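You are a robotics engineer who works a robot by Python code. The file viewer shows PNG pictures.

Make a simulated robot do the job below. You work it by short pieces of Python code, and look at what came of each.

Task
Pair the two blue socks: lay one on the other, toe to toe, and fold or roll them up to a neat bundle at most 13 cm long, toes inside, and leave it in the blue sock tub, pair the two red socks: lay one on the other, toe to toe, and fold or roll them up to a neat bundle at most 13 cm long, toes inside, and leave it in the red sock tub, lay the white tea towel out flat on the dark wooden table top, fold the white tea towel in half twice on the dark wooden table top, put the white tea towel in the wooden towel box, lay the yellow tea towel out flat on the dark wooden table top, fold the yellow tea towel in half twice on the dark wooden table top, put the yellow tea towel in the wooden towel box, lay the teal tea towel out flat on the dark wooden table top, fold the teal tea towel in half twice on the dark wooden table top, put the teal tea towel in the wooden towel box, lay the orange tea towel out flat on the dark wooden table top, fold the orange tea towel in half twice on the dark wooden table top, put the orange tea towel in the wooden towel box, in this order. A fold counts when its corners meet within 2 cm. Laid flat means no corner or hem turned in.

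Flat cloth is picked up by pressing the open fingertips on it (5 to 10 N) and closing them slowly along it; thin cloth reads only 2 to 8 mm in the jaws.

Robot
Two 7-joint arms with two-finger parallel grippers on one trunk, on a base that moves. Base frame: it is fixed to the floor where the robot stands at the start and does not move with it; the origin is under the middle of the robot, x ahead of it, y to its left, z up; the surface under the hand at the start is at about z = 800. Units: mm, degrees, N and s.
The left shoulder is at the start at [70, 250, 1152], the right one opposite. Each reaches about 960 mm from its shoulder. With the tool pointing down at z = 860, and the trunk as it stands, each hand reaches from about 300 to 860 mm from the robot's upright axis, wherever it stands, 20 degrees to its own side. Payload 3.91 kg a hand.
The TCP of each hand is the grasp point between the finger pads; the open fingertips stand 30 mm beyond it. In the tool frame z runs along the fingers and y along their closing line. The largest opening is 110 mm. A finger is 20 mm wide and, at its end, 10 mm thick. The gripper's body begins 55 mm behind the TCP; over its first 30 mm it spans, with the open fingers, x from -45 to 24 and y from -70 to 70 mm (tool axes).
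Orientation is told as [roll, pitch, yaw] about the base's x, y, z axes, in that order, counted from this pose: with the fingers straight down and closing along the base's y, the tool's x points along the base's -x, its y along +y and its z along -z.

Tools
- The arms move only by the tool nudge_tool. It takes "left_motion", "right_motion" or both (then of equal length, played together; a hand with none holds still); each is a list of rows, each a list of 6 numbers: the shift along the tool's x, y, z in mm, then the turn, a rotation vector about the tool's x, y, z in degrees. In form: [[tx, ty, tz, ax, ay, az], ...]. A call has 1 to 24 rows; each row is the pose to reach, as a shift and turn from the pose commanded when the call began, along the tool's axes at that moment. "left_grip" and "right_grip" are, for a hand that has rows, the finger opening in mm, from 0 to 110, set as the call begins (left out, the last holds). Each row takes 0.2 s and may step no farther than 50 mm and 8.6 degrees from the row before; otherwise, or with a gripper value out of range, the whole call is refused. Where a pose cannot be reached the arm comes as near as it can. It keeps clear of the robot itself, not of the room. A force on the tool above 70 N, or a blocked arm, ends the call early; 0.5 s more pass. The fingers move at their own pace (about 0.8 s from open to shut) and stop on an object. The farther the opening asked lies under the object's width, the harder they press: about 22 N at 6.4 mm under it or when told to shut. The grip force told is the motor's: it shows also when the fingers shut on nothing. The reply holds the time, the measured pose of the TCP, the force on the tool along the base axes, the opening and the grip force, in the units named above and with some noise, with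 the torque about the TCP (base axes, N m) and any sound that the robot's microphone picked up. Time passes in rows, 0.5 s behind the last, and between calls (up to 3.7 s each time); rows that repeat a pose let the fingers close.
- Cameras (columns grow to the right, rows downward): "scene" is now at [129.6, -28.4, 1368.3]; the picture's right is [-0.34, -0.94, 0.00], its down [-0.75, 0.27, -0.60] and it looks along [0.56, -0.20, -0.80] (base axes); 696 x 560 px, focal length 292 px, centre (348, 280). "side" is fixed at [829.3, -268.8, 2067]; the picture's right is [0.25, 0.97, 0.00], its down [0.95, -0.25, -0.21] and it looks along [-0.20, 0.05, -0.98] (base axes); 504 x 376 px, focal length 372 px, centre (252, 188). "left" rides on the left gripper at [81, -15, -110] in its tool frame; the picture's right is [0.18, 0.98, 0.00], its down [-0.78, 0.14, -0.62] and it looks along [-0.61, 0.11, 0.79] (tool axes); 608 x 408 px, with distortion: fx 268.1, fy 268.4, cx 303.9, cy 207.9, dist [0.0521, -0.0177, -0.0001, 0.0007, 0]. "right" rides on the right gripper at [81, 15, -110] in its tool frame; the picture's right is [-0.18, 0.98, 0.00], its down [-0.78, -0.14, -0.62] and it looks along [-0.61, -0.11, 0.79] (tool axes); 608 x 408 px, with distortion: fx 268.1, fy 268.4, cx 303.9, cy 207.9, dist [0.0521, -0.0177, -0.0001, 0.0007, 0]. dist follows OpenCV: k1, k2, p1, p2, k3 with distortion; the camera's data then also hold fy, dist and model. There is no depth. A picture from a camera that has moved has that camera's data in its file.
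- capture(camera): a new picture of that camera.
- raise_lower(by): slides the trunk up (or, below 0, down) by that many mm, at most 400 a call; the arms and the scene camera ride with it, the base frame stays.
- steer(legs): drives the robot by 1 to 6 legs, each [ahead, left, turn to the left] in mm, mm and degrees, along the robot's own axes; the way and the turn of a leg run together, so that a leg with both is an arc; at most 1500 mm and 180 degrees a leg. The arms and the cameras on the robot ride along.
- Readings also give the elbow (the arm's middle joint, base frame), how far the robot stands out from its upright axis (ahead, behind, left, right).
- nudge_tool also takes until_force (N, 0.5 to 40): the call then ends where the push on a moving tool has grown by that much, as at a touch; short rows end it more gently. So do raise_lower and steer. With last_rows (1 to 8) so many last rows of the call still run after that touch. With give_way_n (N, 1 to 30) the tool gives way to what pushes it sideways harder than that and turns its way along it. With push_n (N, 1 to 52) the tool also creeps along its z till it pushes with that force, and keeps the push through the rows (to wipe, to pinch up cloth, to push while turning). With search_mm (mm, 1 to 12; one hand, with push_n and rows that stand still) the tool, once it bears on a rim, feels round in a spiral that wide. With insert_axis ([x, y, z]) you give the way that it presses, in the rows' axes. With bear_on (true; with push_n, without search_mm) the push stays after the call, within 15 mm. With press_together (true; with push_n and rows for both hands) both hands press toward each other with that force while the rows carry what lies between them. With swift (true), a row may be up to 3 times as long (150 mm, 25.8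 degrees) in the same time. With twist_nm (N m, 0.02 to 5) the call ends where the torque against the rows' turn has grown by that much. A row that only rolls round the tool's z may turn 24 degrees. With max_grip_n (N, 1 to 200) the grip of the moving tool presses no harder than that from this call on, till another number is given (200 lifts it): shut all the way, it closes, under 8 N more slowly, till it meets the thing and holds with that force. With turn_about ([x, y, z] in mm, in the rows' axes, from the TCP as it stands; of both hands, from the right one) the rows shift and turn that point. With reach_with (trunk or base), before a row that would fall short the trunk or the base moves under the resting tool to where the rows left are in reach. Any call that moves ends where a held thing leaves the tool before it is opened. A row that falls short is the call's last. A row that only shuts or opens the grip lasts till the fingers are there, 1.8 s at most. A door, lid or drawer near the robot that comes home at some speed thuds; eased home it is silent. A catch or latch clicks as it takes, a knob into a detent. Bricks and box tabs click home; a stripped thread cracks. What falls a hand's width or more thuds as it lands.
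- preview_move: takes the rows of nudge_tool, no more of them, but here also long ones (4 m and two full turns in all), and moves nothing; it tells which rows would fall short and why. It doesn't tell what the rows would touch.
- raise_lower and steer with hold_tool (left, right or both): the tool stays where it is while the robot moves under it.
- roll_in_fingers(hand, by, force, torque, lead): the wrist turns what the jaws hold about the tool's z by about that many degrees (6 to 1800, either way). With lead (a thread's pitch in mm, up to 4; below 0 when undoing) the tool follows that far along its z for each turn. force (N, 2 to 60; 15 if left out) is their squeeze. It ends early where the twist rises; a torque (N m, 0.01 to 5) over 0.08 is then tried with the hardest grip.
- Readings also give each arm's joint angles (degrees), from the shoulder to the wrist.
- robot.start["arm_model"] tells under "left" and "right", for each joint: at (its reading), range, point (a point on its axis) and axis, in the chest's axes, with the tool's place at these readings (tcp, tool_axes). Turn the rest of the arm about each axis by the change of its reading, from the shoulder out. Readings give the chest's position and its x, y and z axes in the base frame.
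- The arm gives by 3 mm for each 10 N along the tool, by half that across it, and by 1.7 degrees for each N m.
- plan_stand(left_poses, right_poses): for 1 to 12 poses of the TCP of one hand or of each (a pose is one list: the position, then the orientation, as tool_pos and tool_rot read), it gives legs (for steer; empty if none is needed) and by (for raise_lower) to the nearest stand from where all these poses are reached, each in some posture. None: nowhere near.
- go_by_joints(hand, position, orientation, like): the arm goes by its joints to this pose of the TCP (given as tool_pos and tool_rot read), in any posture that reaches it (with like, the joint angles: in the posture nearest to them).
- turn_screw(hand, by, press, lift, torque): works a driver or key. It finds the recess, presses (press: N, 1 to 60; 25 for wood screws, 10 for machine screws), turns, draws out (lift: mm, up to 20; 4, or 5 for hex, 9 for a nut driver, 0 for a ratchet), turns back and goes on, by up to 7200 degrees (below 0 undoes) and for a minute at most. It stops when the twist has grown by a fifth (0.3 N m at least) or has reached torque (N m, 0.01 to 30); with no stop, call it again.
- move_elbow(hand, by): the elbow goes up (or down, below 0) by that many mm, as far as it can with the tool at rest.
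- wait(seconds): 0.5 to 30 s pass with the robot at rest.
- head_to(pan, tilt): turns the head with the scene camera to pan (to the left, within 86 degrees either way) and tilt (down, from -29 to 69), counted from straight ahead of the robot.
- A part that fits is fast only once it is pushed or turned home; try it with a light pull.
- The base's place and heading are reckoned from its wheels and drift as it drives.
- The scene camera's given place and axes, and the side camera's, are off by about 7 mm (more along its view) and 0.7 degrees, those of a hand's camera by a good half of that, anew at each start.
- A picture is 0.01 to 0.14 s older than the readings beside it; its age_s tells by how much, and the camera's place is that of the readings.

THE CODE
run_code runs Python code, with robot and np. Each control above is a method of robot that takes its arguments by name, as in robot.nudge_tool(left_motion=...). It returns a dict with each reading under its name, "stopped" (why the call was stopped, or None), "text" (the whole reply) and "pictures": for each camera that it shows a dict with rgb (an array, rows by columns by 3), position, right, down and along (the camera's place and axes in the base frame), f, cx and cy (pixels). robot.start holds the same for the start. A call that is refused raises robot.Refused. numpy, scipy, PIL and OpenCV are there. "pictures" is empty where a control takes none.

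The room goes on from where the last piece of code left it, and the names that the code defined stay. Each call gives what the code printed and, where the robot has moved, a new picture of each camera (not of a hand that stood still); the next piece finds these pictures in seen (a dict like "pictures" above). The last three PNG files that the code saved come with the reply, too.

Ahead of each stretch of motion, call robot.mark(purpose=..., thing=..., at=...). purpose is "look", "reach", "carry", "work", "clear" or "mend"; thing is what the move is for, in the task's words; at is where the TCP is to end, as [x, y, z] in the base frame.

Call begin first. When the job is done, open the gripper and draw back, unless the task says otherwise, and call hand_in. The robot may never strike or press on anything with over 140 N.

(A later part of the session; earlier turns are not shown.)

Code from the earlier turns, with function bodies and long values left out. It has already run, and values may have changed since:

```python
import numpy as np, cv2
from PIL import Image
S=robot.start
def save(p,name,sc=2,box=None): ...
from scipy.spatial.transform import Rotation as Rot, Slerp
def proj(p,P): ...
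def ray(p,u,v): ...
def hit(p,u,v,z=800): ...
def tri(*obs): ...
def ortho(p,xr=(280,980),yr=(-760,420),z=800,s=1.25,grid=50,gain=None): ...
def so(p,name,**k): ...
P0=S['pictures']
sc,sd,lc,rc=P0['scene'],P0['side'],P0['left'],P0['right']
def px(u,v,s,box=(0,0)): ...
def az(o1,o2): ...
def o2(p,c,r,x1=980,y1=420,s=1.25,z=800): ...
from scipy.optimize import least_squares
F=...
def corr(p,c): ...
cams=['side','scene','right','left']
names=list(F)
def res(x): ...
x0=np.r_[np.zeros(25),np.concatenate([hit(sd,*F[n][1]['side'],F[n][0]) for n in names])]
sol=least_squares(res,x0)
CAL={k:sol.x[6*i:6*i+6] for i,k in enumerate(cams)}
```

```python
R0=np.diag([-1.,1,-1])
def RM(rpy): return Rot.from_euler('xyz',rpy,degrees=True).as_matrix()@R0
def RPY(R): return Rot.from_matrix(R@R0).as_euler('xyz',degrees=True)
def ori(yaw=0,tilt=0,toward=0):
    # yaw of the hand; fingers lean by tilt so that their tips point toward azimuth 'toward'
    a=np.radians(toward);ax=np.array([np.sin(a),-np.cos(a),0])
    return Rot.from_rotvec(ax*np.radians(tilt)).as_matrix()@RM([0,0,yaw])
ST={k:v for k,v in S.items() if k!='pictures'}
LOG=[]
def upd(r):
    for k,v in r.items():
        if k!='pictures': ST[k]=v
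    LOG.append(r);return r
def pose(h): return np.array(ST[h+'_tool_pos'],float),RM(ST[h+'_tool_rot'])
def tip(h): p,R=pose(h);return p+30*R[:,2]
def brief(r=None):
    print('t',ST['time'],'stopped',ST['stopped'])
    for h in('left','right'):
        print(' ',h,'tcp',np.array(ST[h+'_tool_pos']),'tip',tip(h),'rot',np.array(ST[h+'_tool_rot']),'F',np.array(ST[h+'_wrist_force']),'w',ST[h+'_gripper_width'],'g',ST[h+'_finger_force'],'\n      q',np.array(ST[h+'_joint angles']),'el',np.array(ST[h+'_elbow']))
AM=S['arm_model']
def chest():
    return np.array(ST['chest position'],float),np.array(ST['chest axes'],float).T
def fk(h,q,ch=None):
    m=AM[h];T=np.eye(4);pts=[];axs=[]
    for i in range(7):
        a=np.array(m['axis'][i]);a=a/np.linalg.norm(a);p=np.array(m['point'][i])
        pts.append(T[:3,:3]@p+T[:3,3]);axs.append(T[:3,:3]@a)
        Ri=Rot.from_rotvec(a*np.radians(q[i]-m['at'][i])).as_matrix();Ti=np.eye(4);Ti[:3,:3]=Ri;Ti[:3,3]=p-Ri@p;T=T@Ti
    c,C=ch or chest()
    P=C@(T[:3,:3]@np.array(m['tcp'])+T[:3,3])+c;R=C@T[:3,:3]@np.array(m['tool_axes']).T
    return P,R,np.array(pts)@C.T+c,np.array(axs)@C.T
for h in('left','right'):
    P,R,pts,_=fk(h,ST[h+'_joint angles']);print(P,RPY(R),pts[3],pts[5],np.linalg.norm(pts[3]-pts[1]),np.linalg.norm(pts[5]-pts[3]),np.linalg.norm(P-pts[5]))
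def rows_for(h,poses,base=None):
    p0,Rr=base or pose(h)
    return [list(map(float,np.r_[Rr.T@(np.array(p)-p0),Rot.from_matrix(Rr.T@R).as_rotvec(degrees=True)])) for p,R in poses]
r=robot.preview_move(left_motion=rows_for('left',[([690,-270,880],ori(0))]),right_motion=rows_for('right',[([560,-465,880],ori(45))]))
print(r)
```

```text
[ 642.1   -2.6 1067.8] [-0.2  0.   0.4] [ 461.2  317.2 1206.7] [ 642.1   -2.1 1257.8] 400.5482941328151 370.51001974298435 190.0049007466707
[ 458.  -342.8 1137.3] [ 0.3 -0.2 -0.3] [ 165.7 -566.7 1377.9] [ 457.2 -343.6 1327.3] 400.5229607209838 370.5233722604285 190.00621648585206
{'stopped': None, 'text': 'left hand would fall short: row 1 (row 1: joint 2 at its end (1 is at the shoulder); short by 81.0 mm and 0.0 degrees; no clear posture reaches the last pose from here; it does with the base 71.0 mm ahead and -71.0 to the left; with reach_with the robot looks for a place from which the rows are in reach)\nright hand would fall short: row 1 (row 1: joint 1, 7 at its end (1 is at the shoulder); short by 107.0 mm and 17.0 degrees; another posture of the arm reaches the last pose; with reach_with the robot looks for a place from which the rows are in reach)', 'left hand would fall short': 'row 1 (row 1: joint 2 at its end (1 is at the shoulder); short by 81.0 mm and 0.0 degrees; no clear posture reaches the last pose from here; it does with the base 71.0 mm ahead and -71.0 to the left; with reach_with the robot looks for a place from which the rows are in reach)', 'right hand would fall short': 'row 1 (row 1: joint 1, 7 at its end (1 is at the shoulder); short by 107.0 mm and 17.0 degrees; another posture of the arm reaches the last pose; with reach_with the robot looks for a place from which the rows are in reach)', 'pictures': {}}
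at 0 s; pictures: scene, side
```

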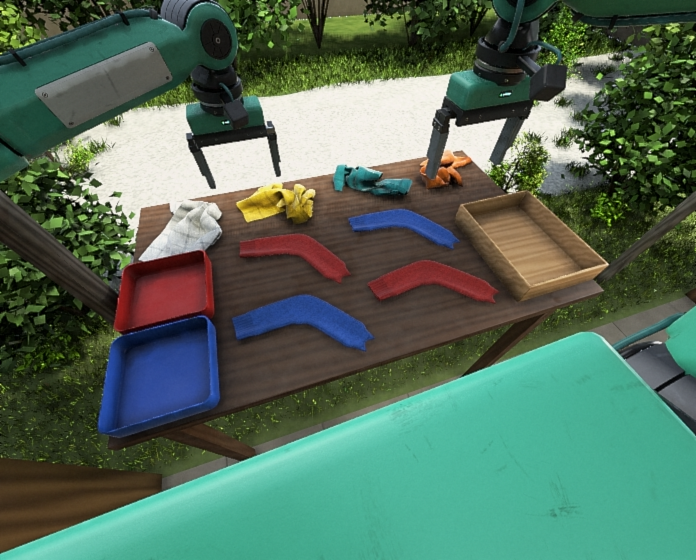

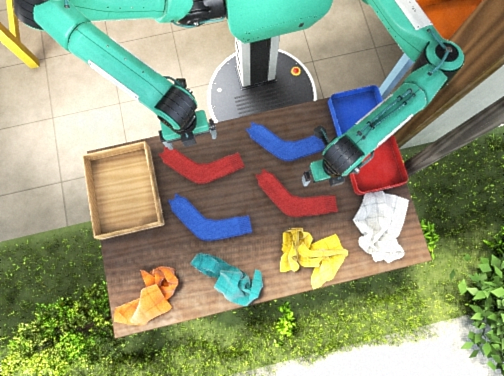

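```python
def ik(h,P,R,q0,ch=None,wq=0.05,elz=None):
    rng=np.array(AM[h]['range'])
    def f(q):
        p,Rr,pts,_=fk(h,q,ch)
        r=np.r_[p-P,5*Rot.from_matrix(Rr@R.T).as_rotvec(degrees=True),wq*(q-q0)]
        if elz is not None: r=np.r_[r,.3*(pts[3][2]-elz)]
        return r
    q0=np.array(q0,float)
    s=least_squares(f,np.clip(q0,rng[:,0]+2.1,rng[:,1]-2.1),bounds=(rng[:,0]+2,rng[:,1]-2))
    p,Rr,pts,_=fk(h,s.x,ch)
    return s.x,float(np.linalg.norm(s.fun[:6])),pts
QL=np.array([90,30,-90,85,90,-95,30.]);QR=np.array([90,30,90,85,-90,95,-30.])
print(fk('left',QL)[0],RPY(fk('left',QL)[1]),fk('right',QR)[0],RPY(fk('right',QR)[1]))
for bx,by in[(20,-200),(50,-200)]:
  ch=(np.array([bx+4.5,by,1152.]),np.eye(3));print(bx,by)
  for h,P,yaw in[('left',[687,-286,830],-95),('right',[574,-457,830],30),('left',[480,55,830],-90),('right',[385,-130,830],40),('right',[350,-150,830],40),('left',[420,235,850],-90),('left',[610,235,850],-90),('left',[750,290,830],0),('left',[780,130,830],0),('right',[460,-630,850],0),('right',[780,-560,830],0),('left',[330,-40,830],-90),('right',[330,-340,830],90)]:
    q,e,pts=ik(h,np.array(P),ori(yaw),QL if h=='left' else QR,ch,elz=1152)
    print(h,P,yaw,q,round(e,1),'el',pts[3])
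```

```text
[645.6 154.8 963. ] [  2.5   4.3 -24.9] [ 275.2 -796.  1341.6] [177.5   4.3  34.9]
20 -200
left [687, -286, 830] -95 [  91.    -5.3 -117.2   56.2  107.   -68.3  -37.1] 0.1 el [ 486.9   -3.  1151.2]
right [574, -457, 830] 30 [110.4 -21.  145.   97.3  71.   49.9  91.5] 62.2 el [ 449.2 -315.7 1270.6]
left [480, 55, 830] -90 [  91.8   55.  -114.9  121.6   78.3  -69.8  -21.6] 0.1 el [ 334.3  369.  1151.8]
right [385, -130, 830] 40 [109.2 -21.  145.  142.  106.   78.9  22.8] 358.8 el [ 451.7 -315.7 1262.6]
right [350, -150, 830] 40 [106.9 -21.  145.  142.  106.2  78.2  22.1] 337.9 el [ 455.8 -315.8 1247.9]
left [420, 235, 850] -90 [  99.7   85.7 -119.8  124.7   78.9  -73.3  -49.5] 0.1 el [ 138.6  449.1 1150.1]
left [610, 235, 850] -90 [  91.6   61.9 -109.2   92.3   90.1  -72.4  -59.7] 0.1 el [ 295.4  395.5 1151.7]
left [750, 290, 830] 0 [  91.5   41.  -121.3   50.4  111.3  -68.1    4.9] 0.1 el [ 403.6  300.9 1151.1]
left [780, 130, 830] 0 [  91.2   29.1 -119.5   53.1  109.2  -68.2   20. ] 0.1 el [ 448.4  230.6 1151.2]
right [460, -630, 850] 0 [100.9 -21.  121.8 117.5  93.2  62.1  85.7] 13.0 el [ 464.5 -321.  1215.8]
right [780, -560, 830] 0 [  77.2    4.7   13.3    4.   162.    86.4 -170. ] 99.7 el [ 483.  -486.2 1085.1]
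left [330, -40, 830] -90 [  91.7   40.3 -122.2  142.    65.7  -70.4   15.5] 1.0 el [ 406.3  297.4 1151.8]
right [330, -340, 830] 90 [108.3 -21.  145.  142.  110.2  64.5 -28.4] 173.6 el [ 453.3 -315.7 1257. ]
50 -200
left [687, -286, 830] -95 [  90.9   -2.3 -114.5   64.5  102.1  -68.5  -30.7] 0.1 el [ 519.2   17.  1151.4]
right [574, -457, 830] 30 [111.4 -21.  145.  103.3  75.7  49.4  84.1] 69.9 el [ 477.1 -315.7 1276.8]
left [480, 55, 830] -90 [  92.    57.  -116.2  126.5   75.8  -69.9  -18.2] 0.1 el [ 353.3  377.1 1151.8]
right [385, -130, 830] 40 [106.9 -21.  145.  142.  105.9  79.3  22.2] 355.8 el [ 485.7 -315.8 1248.4]
right [350, -150, 830] 40 [104.3 -21.  145.  142.  106.4  78.8  21.2] 336.6 el [ 489.7 -315.8 1231.4]
left [420, 235, 850] -90 [ 78.2  90.1 -98.8 128.9  76.8 -74.3 -49.3] 0.1 el [ 138.2  451.6 1144.9]
left [610, 235, 850] -90 [  91.9   65.7 -109.5   98.2   88.2  -72.5  -57.3] 0.1 el [ 302.2  408.2 1151.7]
left [750, 290, 830] 0 [  91.5   47.  -117.1   60.2  104.5  -68.4   10.2] 0.1 el [ 406.1  331.9 1151.4]
left [780, 130, 830] 0 [  91.2   34.5 -115.7   63.   102.9  -68.5   25.8] 0.0 el [ 460.2  263.1 1151.5]
right [460, -630, 850] 0 [100.4 -21.  121.4 122.2  96.2  62.9  80.1] 13.0 el [ 495.1 -321.1 1212.5]
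right [780, -560, 830] 0 [  80.3    4.1  145.     4.    29.7   85.  -170. ] 116.5 el [ 510.1 -488.7 1071. ]
left [330, -40, 830] -90 [  91.7   36.9 -124.5  142.    65.9  -69.2   18.8] 22.1 el [ 450.   278.6 1151.7]
right [330, -340, 830] 90 [105.8 -21.  145.  142.  110.4  64.9 -28.9] 174.3 el [ 487.6 -315.8 1240.9]
at 0 s; pictures: none, as the robot has not moved
```

```python
QR=QL.copy()
print(fk('right',QR)[0],RPY(fk('right',QR)[1]))
for bx,by in[(0,-200),(0,-160)]:
  ch=(np.array([bx+4.5,by,1152.]),np.eye(3));print(bx,by)
  for h,P,yaw in[('left',[687,-286,830],-95),('right',[574,-457,830],60),('right',[385,-130,830],50),('right',[350,-150,830],50),('right',[460,-50,830],50),('left',[420,235,850],-90),('left',[610,235,850],-90),('right',[460,-630,850],0),('right',[780,-560,830],0),('left',[330,-40,830],-90),('right',[330,-340,830],90),('right',[570,-150,830],60)]:
    q,e,pts=ik(h,np.array(P),ori(yaw),QL if h=='left' else QR,ch,elz=1152)
    print(h,P,yaw,q,round(e,1),'el',pts[3])
```

```text
[ 645.7 -154.6  963.1] [-2.5  4.3 24.9]
0 -200
left [687, -286, 830] -95 [  91.1   -7.9 -120.3   49.8  111.7  -68.1  -41.9] 0.2 el [ 464.1  -20.4 1151. ]
right [574, -457, 830] 60 [  90.9   46.8 -111.7  101.    86.7  -69.3   -5.3] 0.0 el [ 357.6 -727.4 1151.7]
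right [385, -130, 830] 50 [  90.7    5.1 -111.7  111.5   82.6  -69.5   57.5] 0.0 el [ 470.2 -465.6 1151.8]
right [350, -150, 830] 50 [  90.7    6.4 -112.7  118.2   79.7  -69.7   63.5] 0.1 el [ 469.7 -474.9 1151.7]
right [460, -50, 830] 50 [  90.6   -4.8 -110.8   90.    90.9  -69.1   44.5] 0.0 el [ 467.2 -396.2 1151.7]
left [420, 235, 850] -90 [  96.8   83.  -116.5  121.7   80.1  -73.1  -50. ] 0.1 el [ 136.9  446.4 1150.9]
left [610, 235, 850] -90 [  91.5   59.3 -109.2   88.2   91.4  -72.4  -61.4] 0.1 el [ 290.6  385.9 1151.7]
right [460, -630, 850] 0 [  92.8   77.8 -111.6  115.6   82.3  -72.9   38.8] 0.0 el [ 172.8 -835.6 1151.5]
right [780, -560, 830] 0 [  91.2   26.1 -125.6   43.3  117.9  -67.9   11.2] 0.2 el [ 436.7 -609.8 1150.7]
left [330, -40, 830] -90 [  91.6   41.2 -120.7  139.5   67.7  -70.3   11.8] 0.1 el [ 382.5  302.2 1151.8]
right [330, -340, 830] 90 [  91.3   37.8 -119.9  138.5   68.2  -70.3   14.3] 0.1 el [ 397.2 -679.7 1151.8]
right [570, -150, 830] 60 [  90.6    7.4 -111.2   84.5   93.   -69.    16.4] 0.0 el [ 469.3 -481.4 1151.7]
0 -160
left [687, -286, 830] -95 [  91.3  -15.5 -126.7   41.2  120.4  -67.8  -44.8] 0.3 el [ 451.4  -31.  1150.4]
right [574, -457, 830] 60 [  91.    51.1 -111.8  100.6   86.9  -69.3  -10.1] 0.0 el [ 335.7 -708.3 1151.7]
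right [385, -130, 830] 50 [  90.7   11.  -112.4  116.3   80.5  -69.7   56.9] 0.0 el [ 466.4 -466.5 1151.8]
right [350, -150, 830] 50 [  90.8   12.4 -113.7  123.    77.5  -69.8   62.6] 0.1 el [ 464.8 -476.7 1151.7]
right [460, -50, 830] 50 [  90.6    0.9 -110.7   95.9   88.7  -69.2   45. ] 0.0 el [ 470.4 -396.1 1151.7]
left [420, 235, 850] -90 [  94.6   78.8 -114.8  124.6   79.   -73.1  -42.8] 0.1 el [ 166.   480.4 1151.4]
left [610, 235, 850] -90 [  91.3   56.6 -108.9   90.8   90.6  -72.4  -56.1] 0.1 el [ 306.2  415.1 1151.7]
right [460, -630, 850] 0 [  93.5   81.1 -112.   112.4   83.5  -72.9   32.1] 0.0 el [ 150.7 -800.8 1151.3]
right [780, -560, 830] 0 [  91.3   27.2 -129.    39.8  122.1  -67.7    5.7] 0.3 el [ 433.3 -577.3 1150.4]
left [330, -40, 830] -90 [  91.4   33.2 -119.1  137.1   69.4  -70.2   17.2] 0.0 el [ 414.7  295.7 1151.8]
right [330, -340, 830] 90 [  91.5   46.1 -121.2  140.4   66.8  -70.4    8. ] 0.1 el [ 359.9 -685.  1151.8]
right [570, -150, 830] 60 [  90.6   12.9 -111.1   88.9   91.3  -69.1   15.5] 0.0 el [ 464.2 -479.8 1151.7]
at 0 s; pictures: none, as the robot has not moved
```

```python
robot.mark(purpose='reach',thing='blue sock',at=[646,-204,1065])
r=upd(robot.steer(legs=[[0,-200,0]]));print(r['text'])
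r=upd(robot.head_to(pan=0,tilt=50));brief()
q0=np.array(ST['right_joint angles'])
q1,e,_=ik('right',np.array([560,-465,1000]),ori(60),QR,elz=1200)
print(q1,e)
for t in np.linspace(0,1,9):
    P,R,pts,_=fk('right',q0+(q1-q0)*t);print(P,R[:,2].round(2).tolist(),pts[3],pts[5])
```

```text
time: 2.2
left_tool_pos: [646.6, -201.9, 1065.4]
left_tool_rot: [-0.1, 0.2, 0.4]
left_wrist_force: [0.0, 0.2, 0.0]
left_moment: [-0.02, 0.0, 0.0]
left_gripper_width: 110.0
left_finger_force: 0.0
left_joint angles: [97.7, 12.5, -85.7, 75.4, 95.9, -97.6, 64.0]
left_elbow: [462.1, 117.9, 1207.0]
right_tool_pos: [462.0, -542.2, 1135.3]
right_tool_rot: [0.3, 0.1, -0.2]
right_wrist_force: [0.2, 0.1, 0.0]
right_moment: [0.0, 0.02, -0.01]
right_gripper_width: 110.0
right_finger_force: 0.1
right_joint angles: [-18.9, 126.3, 30.2, 117.4, -56.4, 80.2, -139.7]
right_elbow: [166.1, -765.1, 1378.0]
trunk travel left (down, up): [-587.0, 353.0]
robot x, y, heading: [1.9, -200.4, -0.0]
stands out: [700.0, 290.0, 390.0, 660.0]
chest position: [4.7, -199.5, 1152.1]
chest axes: [[1.0, -0.0004, -0.0038], [0.0004, 1.0, 0.0008], [0.0038, -0.0008, 1.0]]
head pan, tilt: [-19.6, 53.0]
t 3.5 stopped None
  left tcp [ 646.4 -202.6 1065.5] tip [ 646.3 -202.6 1035.5] rot [0.  0.2 0.4] F [ 0.  -0.1  0.2] w 110.0 g 0.0 
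      q [ 97.7  12.5 -85.7  75.3  95.9 -97.6  64. ] el [ 462.1  117.9 1207. ]
  right tcp [ 461.9 -542.9 1134.8] tip [ 461.8 -542.7 1104.8] rot [ 0.3  0.1 -0.2] F [-0.1  0.   0.1] w 110.0 g 0.1 
      q [ -18.9  126.2   30.1  117.4  -56.5   80.2 -139.8] el [ 166.1 -765.1 1378. ]
[101.1  52.2 -98.7 106.9  96.5 -88.1  -6. ] 0.032490356387715906
[ 457.9 -541.8 1137.4] [0.0, 0.0, -1.0] [ 165.8 -765.4 1378. ] [ 457.3 -542.4 1327.4]
[ 476.2 -534.9 1167.1] [0.23, 0.54, -0.81] [ 102.3 -802.9 1336.3] [ 433.  -636.5 1321.7]
[ 517.6 -559.6 1219.2] [0.54, 0.76, -0.37] [  66.6 -829.8 1275. ] [ 414.6 -703.3 1288.6]
[ 566.8 -618.  1244.6] [0.79, 0.61, 0.03] [  64.1 -845.1 1208.1] [ 416.1 -733.6 1239.9]
[ 619.4 -663.3 1210.9] [0.94, 0.32, 0.09] [  93.7 -848.4 1150.7] [ 440.4 -724.8 1193.5]
[ 663.8 -648.1 1133.6] [0.97, 0.17, -0.16] [ 147.8 -839.8 1115.7] [ 479.3 -681.3 1164.1]
[ 673.4 -575.8 1054. ] [0.82, 0.2, -0.54] [ 214.2 -820.1 1111.7] [ 518.5 -613.6 1157.3]
[ 632.8 -498.5 1003.8] [0.45, 0.2, -0.87] [ 278.4 -790.5 1140.9] [ 546.6 -536.3 1168.8]
[ 560. -465. 1000.] [0.0, -0.0, -1.0] [ 326.6 -752.6 1199.8] [ 560. -465. 1190.]
at 3 s; pictures: scene, right, left, side
```

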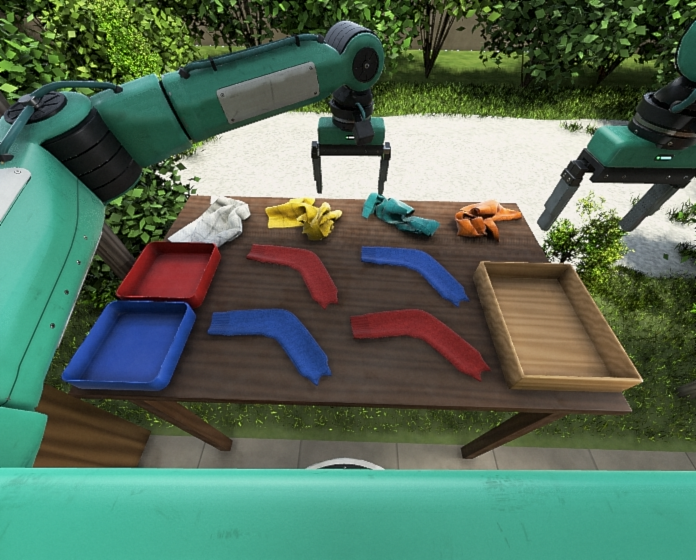

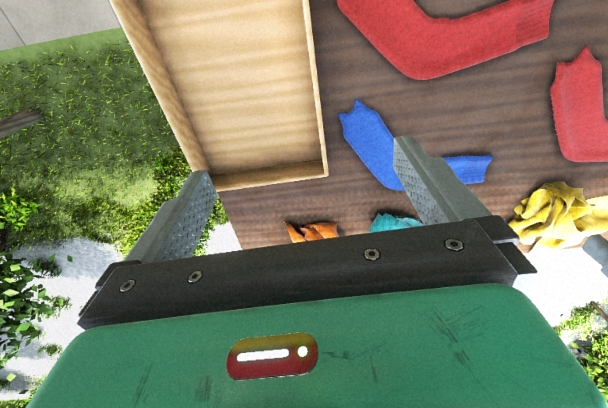

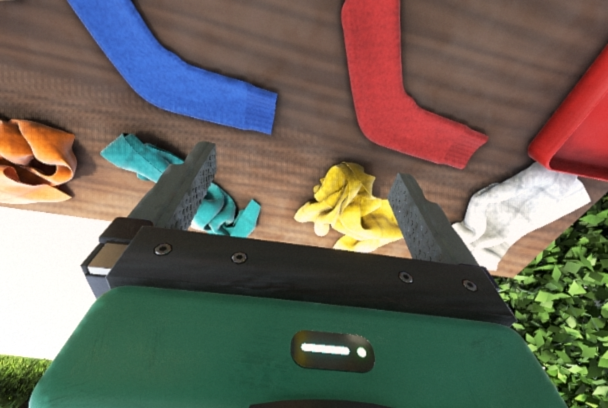

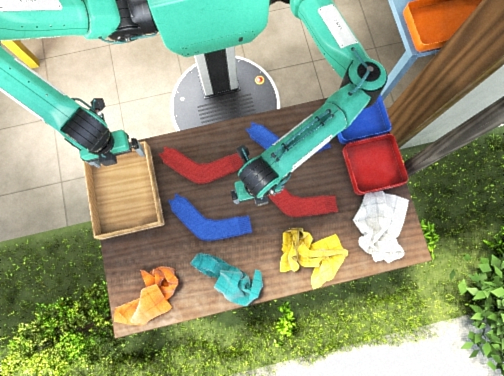

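```python
P1=dict(seen)
def C(name,pics=None): return corr((pics or seen)[name],CAL[name])
k=dict(xr=(300,780),yr=(-560,160),s=2)
so(C('scene'),'a.png',**k);so(C('left'),'b.png',**k);so(C('right'),'c.png',**k)
```

```text
at 3 s; pictures: a.png, b.png, c.png
```

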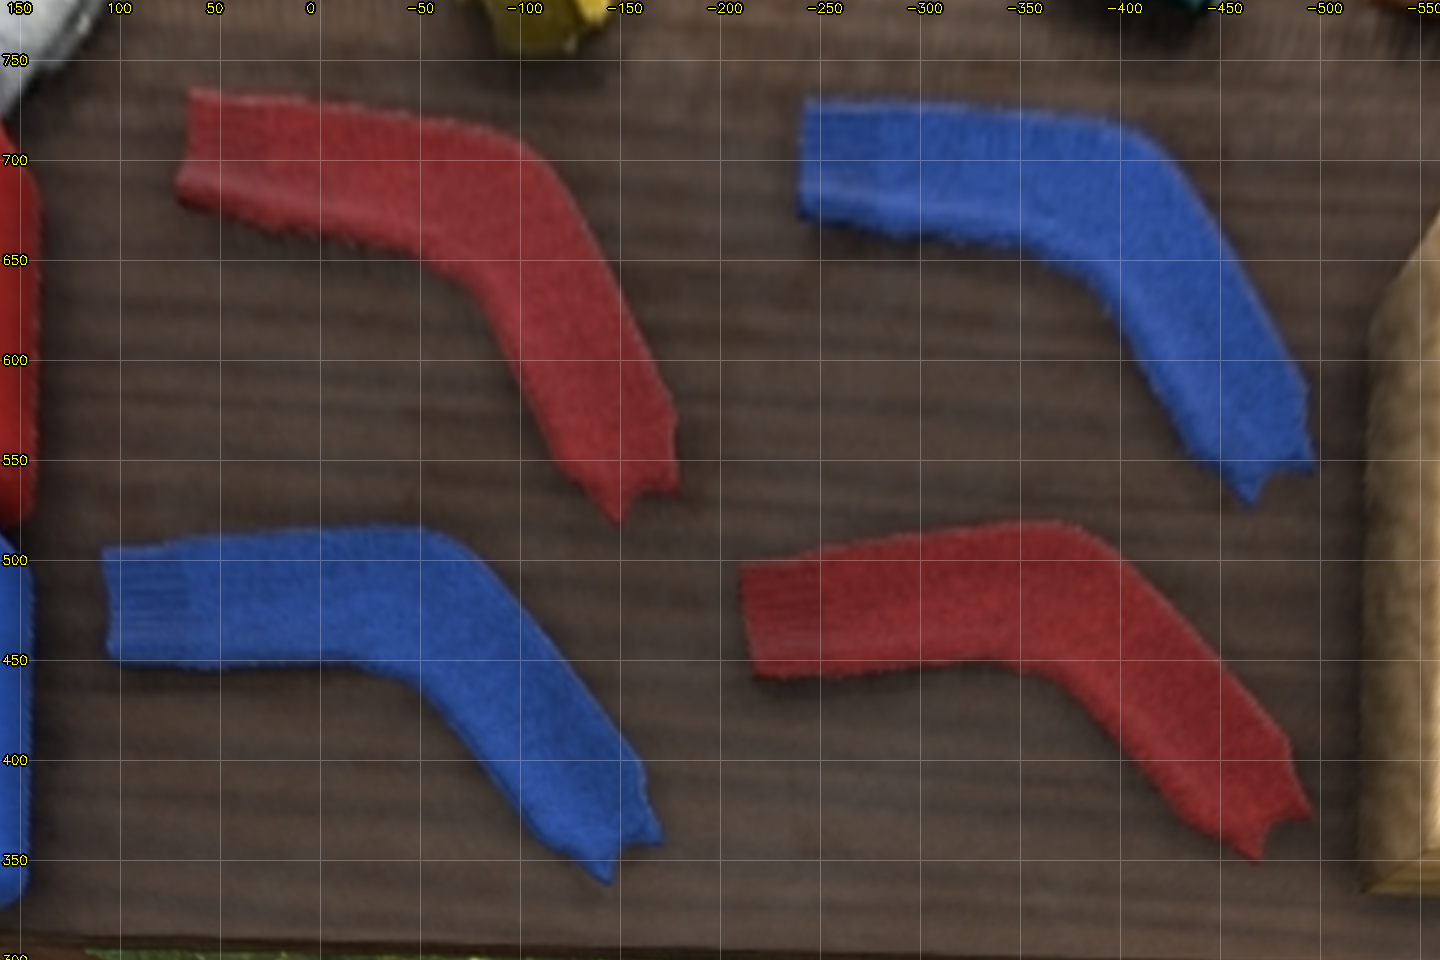

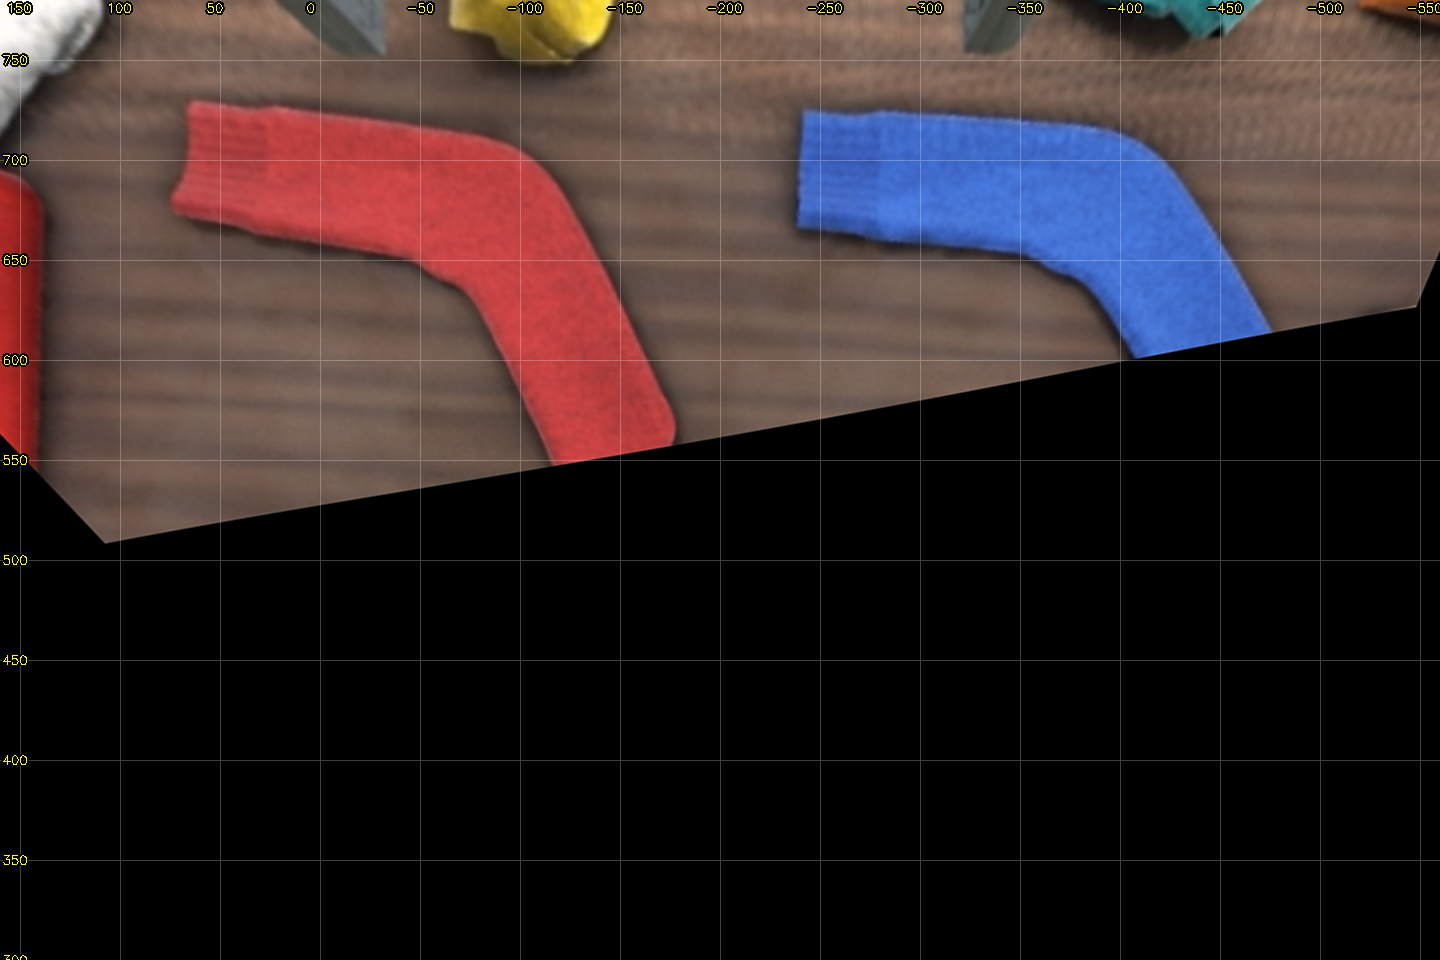

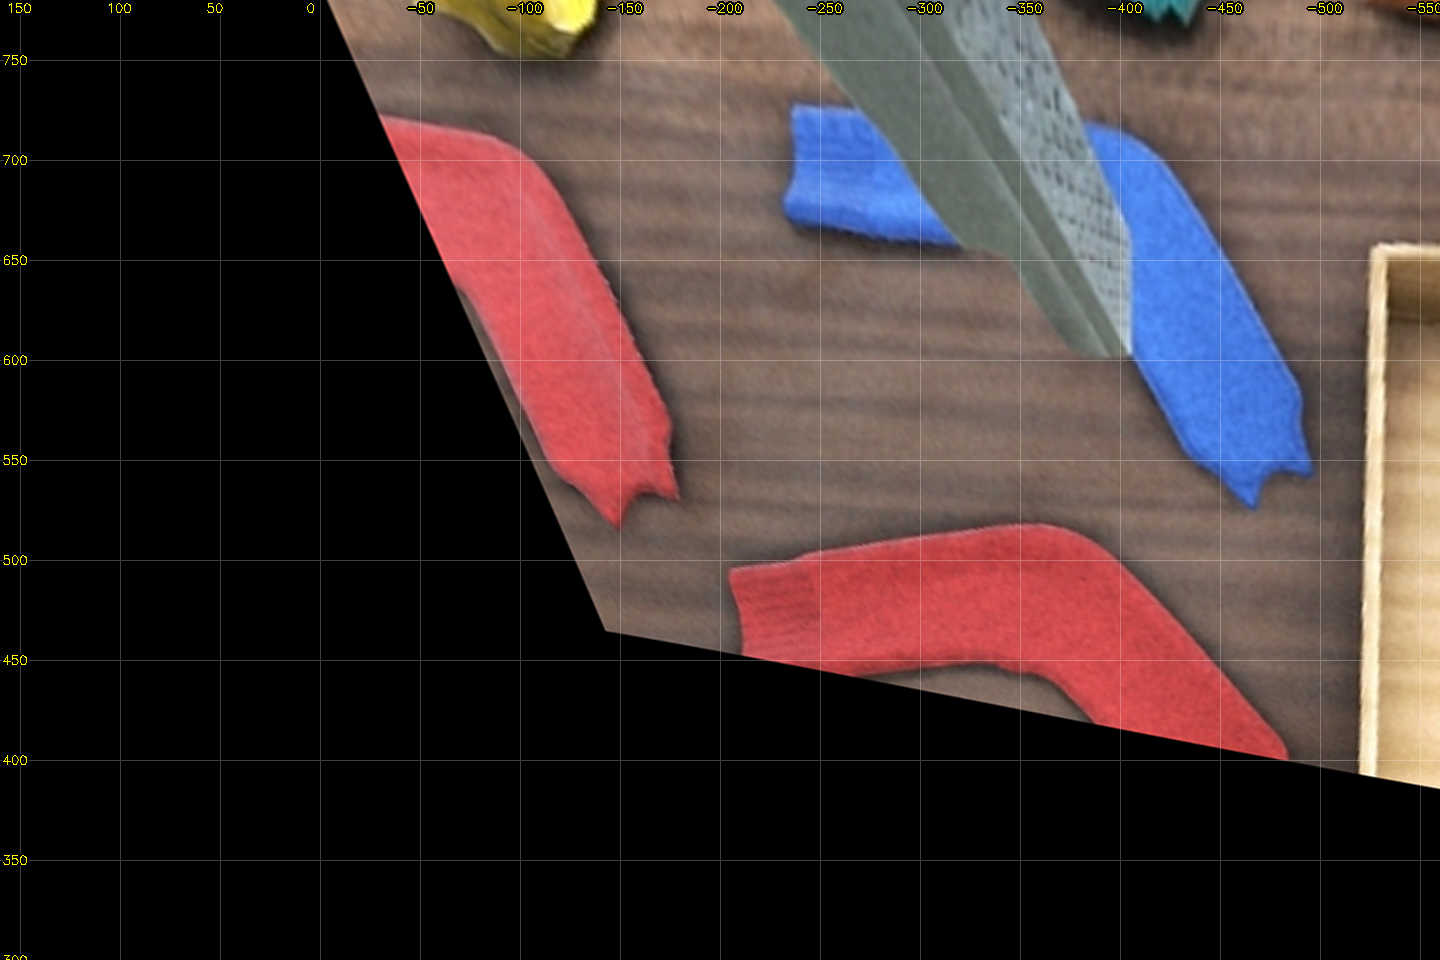

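```python
from scipy.interpolate import PchipInterpolator, CubicSpline
def curve(h,wps,n=200):
    # wps: [(tip position, R or None)], smooth path from the present pose
    p0,Rr=pose(h);T=[p0+30*Rr[:,2]];Rs=[Rr]
    for p,R in wps:
        T.append(np.array(p,float));Rs.append(Rs[-1] if R is None else R)
    return np.array(T),Rs
def plan(paths,v=220,w=40,ease=True,minrows=2):
    cs={h:curve(h,wp) for h,wp in paths.items()}
    m=len(next(iter(cs.values()))[0]);seg=np.full(m-1,1e-3)
    for T,Rs in cs.values():
        for i in range(m-1):
            a=np.degrees(Rot.from_matrix(Rs[i].T@Rs[i+1]).magnitude())
            seg[i]=max(seg[i],np.linalg.norm(T[i+1]-T[i])/v,a/w)
    t=np.r_[0,np.cumsum(seg)];N=max(minrows,int(np.ceil(t[-1]/.2))+(1 if ease else 0))
    while True:
        wt=np.ones(N)
        if ease and N>=3: wt[0]=.6;wt[-1]=.45
        u=np.minimum(np.cumsum(wt)/wt.sum()*t[-1],t[-1]);out={};ok=True
        for h,(T,Rs) in cs.items():
            Pp=PchipInterpolator(t,T)(u);RR=Slerp(t,Rot.from_matrix(Rs))(u).as_matrix()
            ps=[(p-30*R[:,2],R) for p,R in zip(Pp,RR)];out[h]=ps
            prev=pose(h)
            for p,R in ps:
                if np.linalg.norm(p-prev[0])>48 or np.degrees(Rot.from_matrix(prev[1].T@R).magnitude())>8.3: ok=False
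                prev=(p,R)
        if ok: return out
        N+=1
def go(L=None,R=None,gl=None,gr=None,v=220,w=40,ease=True,pre=0,post=0,dry=False,quiet=False,minrows=2,**kw):
    paths={h:wp for h,wp in(('left',L),('right',R)) if wp is not None}
    out=plan(paths,v,w,ease,minrows)
    for h in out: out[h]=[pose(h)]*pre+out[h]+[out[h][-1]]*post
    N=len(next(iter(out.values())))
    if dry:
        idx=np.unique(np.linspace(0,N-1,min(N,24)).round().astype(int))
        r=robot.preview_move(**{h+'_motion':rows_for(h,[out[h][i] for i in idx]) for h in out});print(N,'rows;',r['text']);return r
    nch=int(np.ceil(N/24));b=np.linspace(0,N,nch+1).round().astype(int)
    for i in range(nch):
        a={h+'_motion':rows_for(h,out[h][b[i]:b[i+1]]) for h in out}
        if i==0:
            if gl is not None:a['left_grip']=gl
            if gr is not None:a['right_grip']=gr
        r=upd(robot.nudge_tool(**a,**kw))
        extra=[l for l in r['text'].split('\n') if not l.startswith(('time','left_','right_','trunk tr','robot x','stands','chest','head pan'))]
        if extra: print('  NOTE',extra)
        if r['stopped']: break
    if not quiet: brief()
    return r
def still(hands,n=1,gl=None,gr=None,quiet=False,**kw):
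    a={h+'_motion':[[0.]*6]*n for h in hands}
    if gl is not None:a['left_grip']=gl
    if gr is not None:a['right_grip']=gr
    r=upd(robot.nudge_tool(**a,**kw))
    extra=[l for l in r['text'].split('\n') if not l.startswith(('time','left_','right_','trunk tr','robot x','stands','chest','head pan'))]
    if extra: print('  NOTE',extra)
    if not quiet: brief()
    return r
def mark(p,t,at): robot.mark(purpose=p,thing=t,at=[float(at[0]),float(at[1]),float(at[2])+30])
mark('reach','blue sock',[587,-448,950])
q1,e,_=ik('right',np.array([580,-455,980]),ori(29),QR,elz=1170);print(q1,e)
r=upd(robot.go_by_joints(hand='right',position=[580,-455,980],orientation=[0,0,29],like=[float(a) for a in q1]));brief()
go(L=[([691,-290,850],ori(-94))],R=[([587,-448,850],ori(29))],dry=True)
```

```text
[ 93.8  49.6 -92.5 103.2  92.5 -89.9  24.5] 0.018573127576238132
t 9.3 stopped None
  left tcp [ 646.5 -202.6 1065.4] tip [ 646.3 -202.6 1035.4] rot [0.  0.3 0.4] F [ 0.  -0.1  0. ] w 110.0 g 0.0 
      q [ 97.   12.6 -85.5  75.8  95.2 -97.4  64.3] el [ 462.   119.  1208.9]
  right tcp [ 580.1 -454.8  979.8] tip [ 580.1 -454.8  949.8] rot [ 0.   0.1 29. ] F [0.  0.1 0. ] w 110.0 g 0.1 
      q [ 92.2  50.  -90.8 104.2  91.4 -90.5  25.2] el [ 342.9 -742.  1169. ]
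13 rows; every row is in reach
at 9 s; pictures: scene, right, side
```

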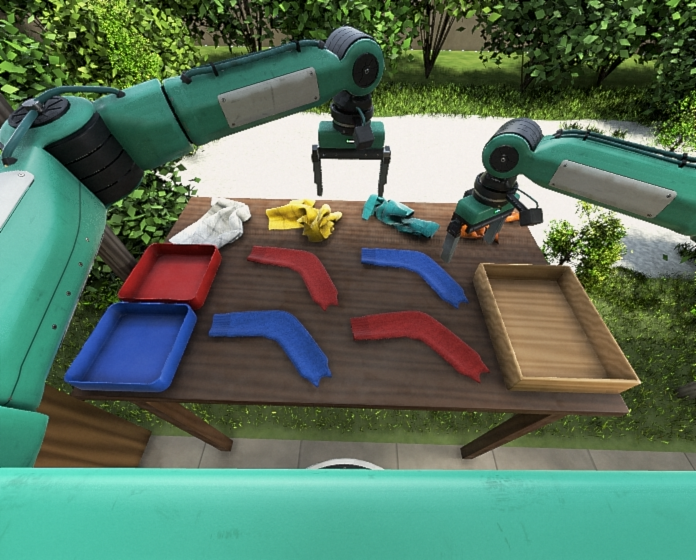

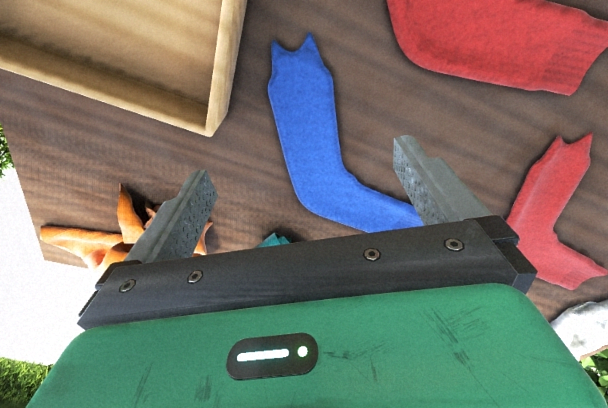

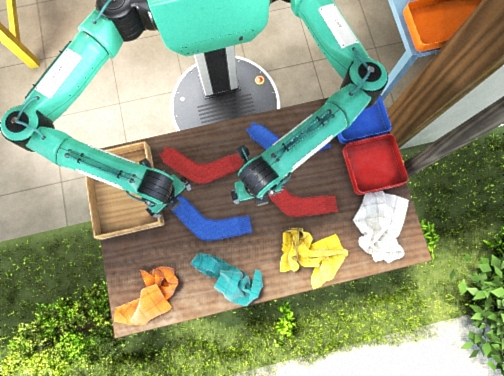

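```python
mark('reach','blue sock',[691,-290,830])
go(L=[([680,-265,900],ori(-75)),([691,-290,830],ori(-94))],R=[([584,-451,885],None),([587,-448,830],ori(29))],gl=36,gr=36)
k=dict(xr=(500,780),yr=(-540,-180),s=3,z=810,grid=20)
so(C('left'),'b.png',**k);so(C('right'),'c.png',**k)
```

```text
NOTE ["left joints allow a turn about the tool's z of: [130.0, -210.0]", "right joints allow a turn about the tool's z of: [150.0, -190.0]"]
t 13.1 stopped None
  left tcp [ 690.2 -289.2  861.2] tip [ 690.1 -289.1  831.2] rot [ -0.2   0.2 -94. ] F [0.1 0.  0.1] w 35.9 g 0.1 
      q [ 81.9  -3.8 -93.   51.7  85.  -83.1 -37.9] el [ 464.     4.9 1101. ]
  right tcp [ 587.1 -448.   860.6] tip [ 587.  -448.   830.6] rot [ 0.1  0.1 28.9] F [0.4 0.  0.3] w 35.9 g 0.1 
      q [ 82.6  47.4 -95.6 100.6  82.9 -80.2  25.1] el [ 352.9 -728.9 1120.1]
at 13 s; pictures: scene, right, left, side, b.png, c.png
```

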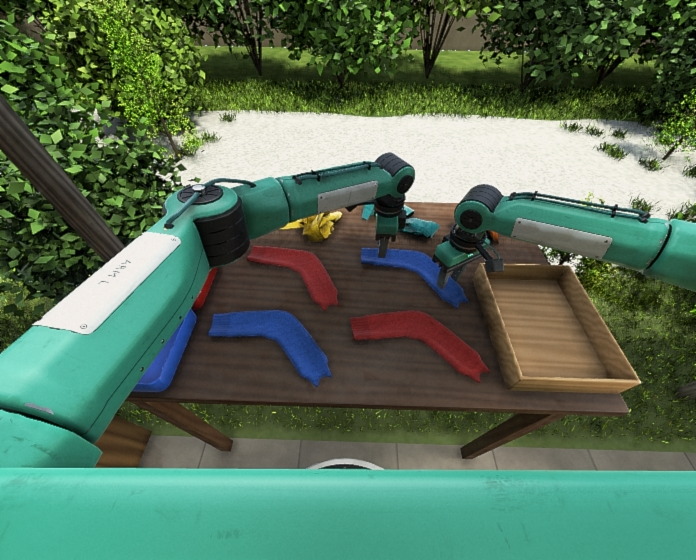

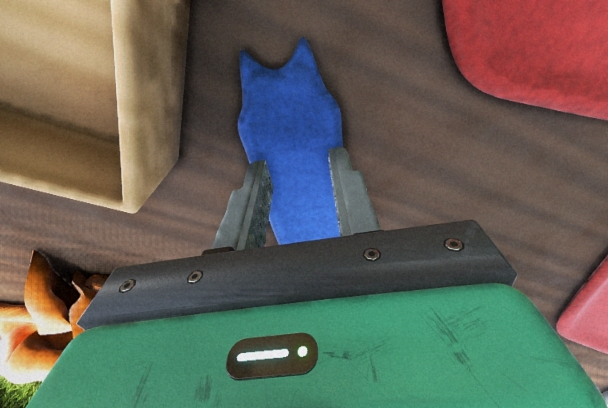

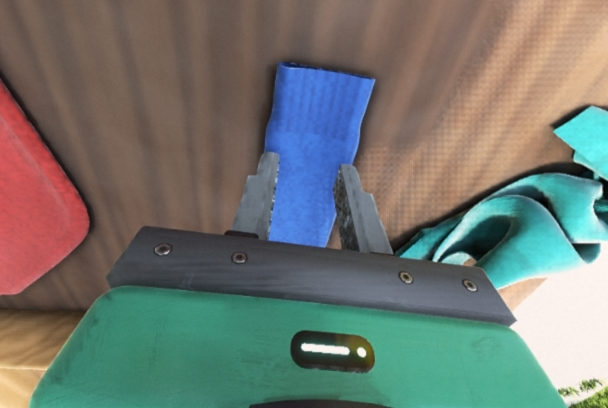

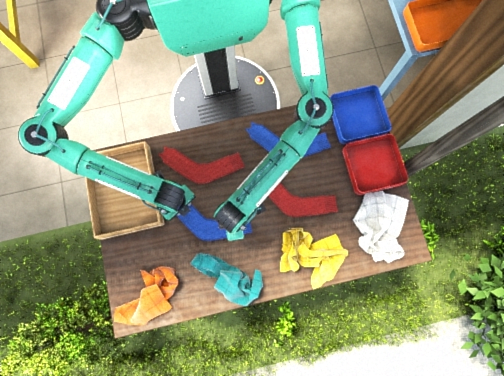

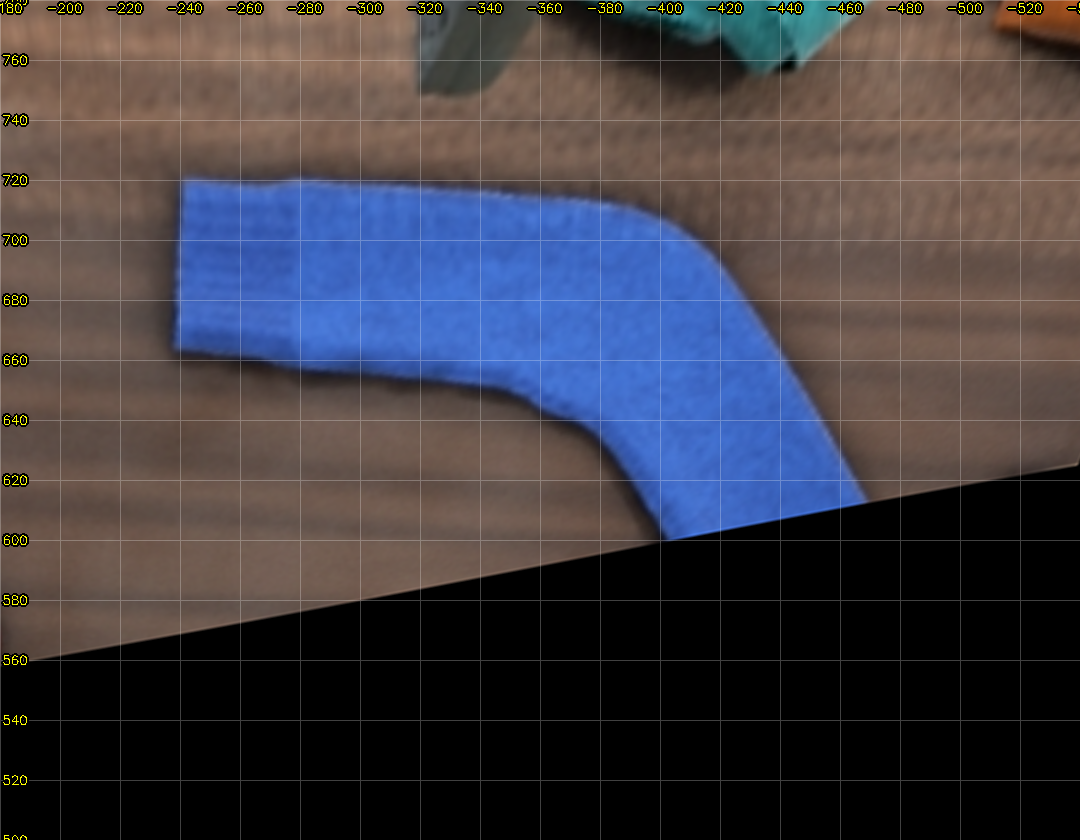

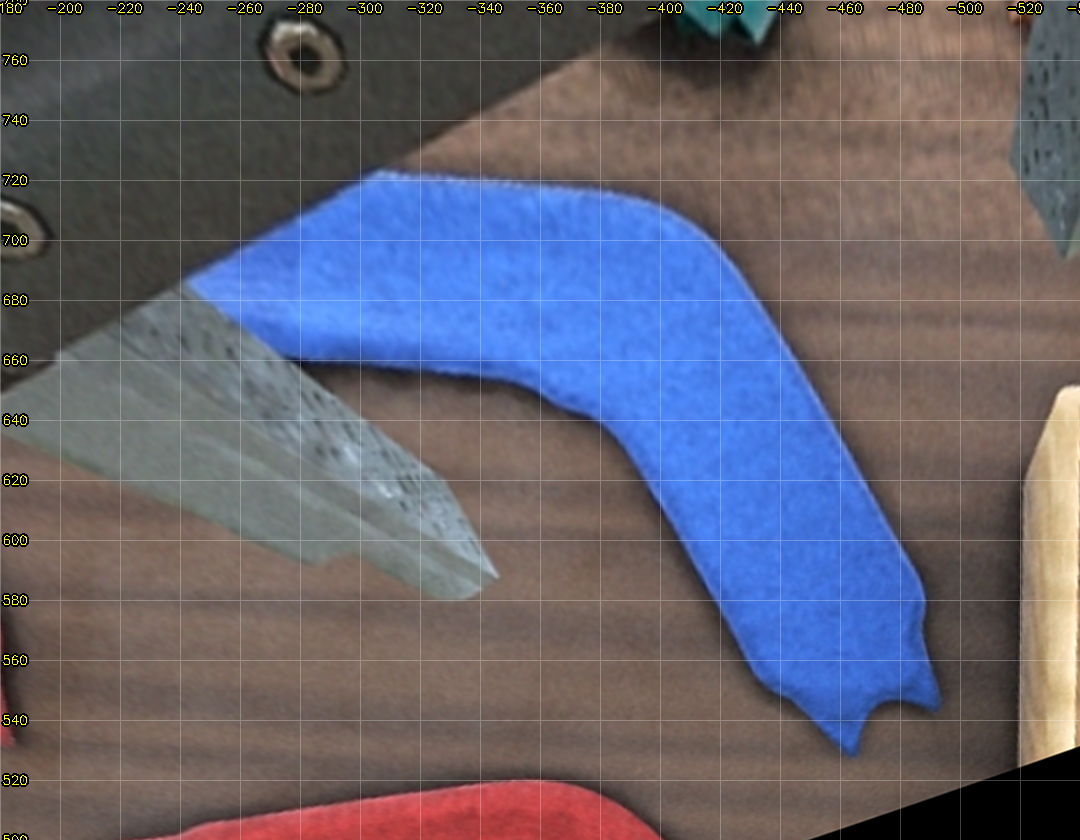

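```python
def cap(name):
    r=robot.capture(camera=name);return corr(r['pictures'][name],CAL[name])
mark('reach','blue sock',[689,-290,803])
go(L=[([689,-290,795],None)],R=[([586,-447,795],None)],v=40,ease=False,until_force=4)
still(['left','right'],3,push_n=7)
```

```text
NOTE ["left joints allow a turn about the tool's z of: [130.0, -210.0]", "right joints allow a turn about the tool's z of: [150.0, -190.0]", "stopped in row 5 (right hand): the force on the tool changed by as much as was asked; the commanded pose now lies on the row's line, as far along as the tool got"]
t 14.9 stopped stopped in row 5 (right hand): the force on the tool changed by as much as was asked; the commanded pose now lies on the row's line, as far along as the tool got
  left tcp [ 690.  -290.2  837.4] tip [ 689.9 -290.1  807.4] rot [ -0.2   0.2 -94. ] F [ 0.1 -0.1 -0.2] w 35.9 g 0.1 
      q [ 79.8  -4.5 -93.3  50.   83.6 -81.7 -38.7] el [ 461.1   -0.  1086.8]
  right tcp [ 586.9 -447.3  837.7] tip [ 586.8 -447.3  807.7] rot [ 0.1  0.1 28.9] F [ 0.2 -0.4  1.6] w 35.9 g 0.0 
      q [ 80.4  46.9 -95.9  99.6  81.1 -78.4  25.1] el [ 354.  -727.1 1108.2]
  NOTE ["left joints allow a turn about the tool's z of: [130.0, -210.0]", "right joints allow a turn about the tool's z of: [150.0, -190.0]"]
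t 15.8 stopped None
  left tcp [ 690.  -289.6  830.7] tip [ 690.  -289.5  800.7] rot [ -0.1   0.2 -93.9] F [ 0.3 -0.4  3.5] w 35.9 g 0.4 
      q [ 79.2  -4.8 -93.3  49.3  83.2 -81.2 -39. ] el [ 459.9   -2.1 1083. ]
  right tcp [ 586.9 -447.3  837.3] tip [ 586.9 -447.3  807.3] rot [ 0.   0.1 28.9] F [ 0.  -0.9  6.3] w 35.9 g 0.0 
      q [ 80.3  46.8 -95.9  99.5  81.  -78.3  25.1] el [ 354.  -727.1 1108.2]
at 16 s; pictures: scene, right, left, side
```

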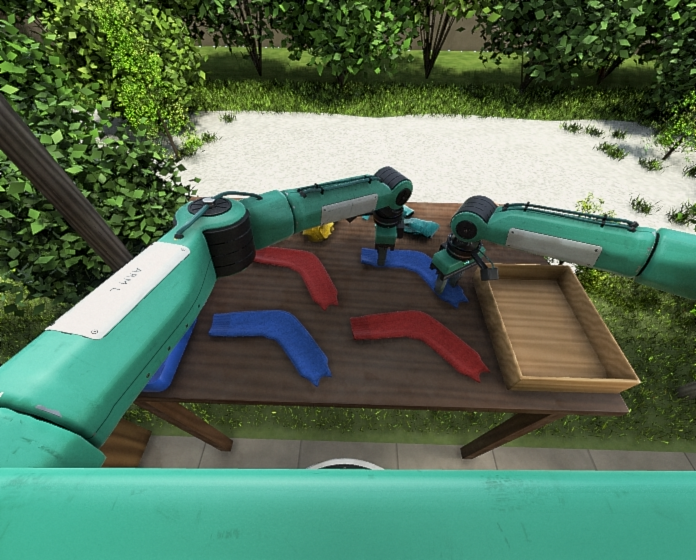

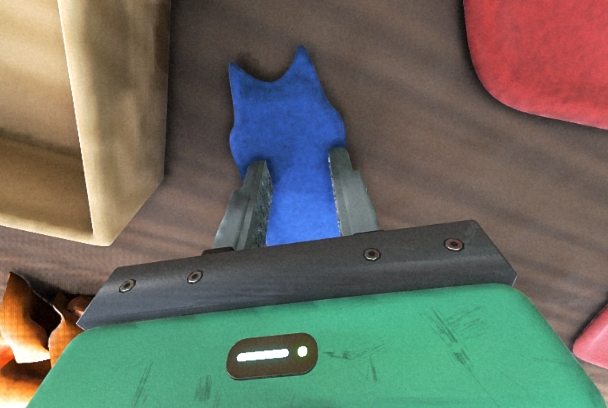

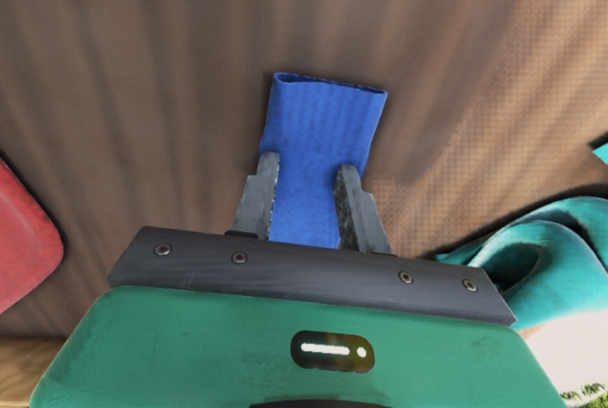

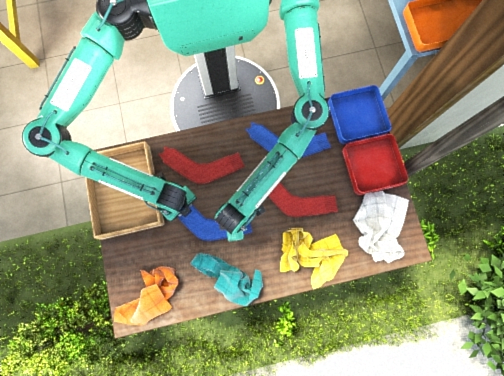

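```python
mark('reach','blue sock',[689,-290,803])
still(['left','right'],5,gl=0,gr=0,push_n=7)
```

```text
NOTE ["left joints allow a turn about the tool's z of: [130.0, -210.0]", "right joints allow a turn about the tool's z of: [150.0, -190.0]"]
t 21.8 stopped None
  left tcp [ 689.6 -289.9  830.6] tip [ 689.6 -290.   800.6] rot [  0.1  -0.1 -94. ] F [-0.6  0.8  6.9] w 4.2 g 6.6 
      q [ 79.1  -4.5 -93.2  49.7  82.9 -81.  -38.8] el [ 460.     0.1 1082. ]
  right tcp [ 586.9 -447.1  837.4] tip [ 586.9 -447.1  807.4] rot [ 0.  -0.1 28.7] F [ 1.8 -1.   6.4] w 3.4 g 21.5 
      q [ 80.2  46.9 -95.8  99.6  80.8 -78.2  25.2] el [ 354.  -727.1 1107.2]
at 22 s; pictures: scene, right, left, side
```

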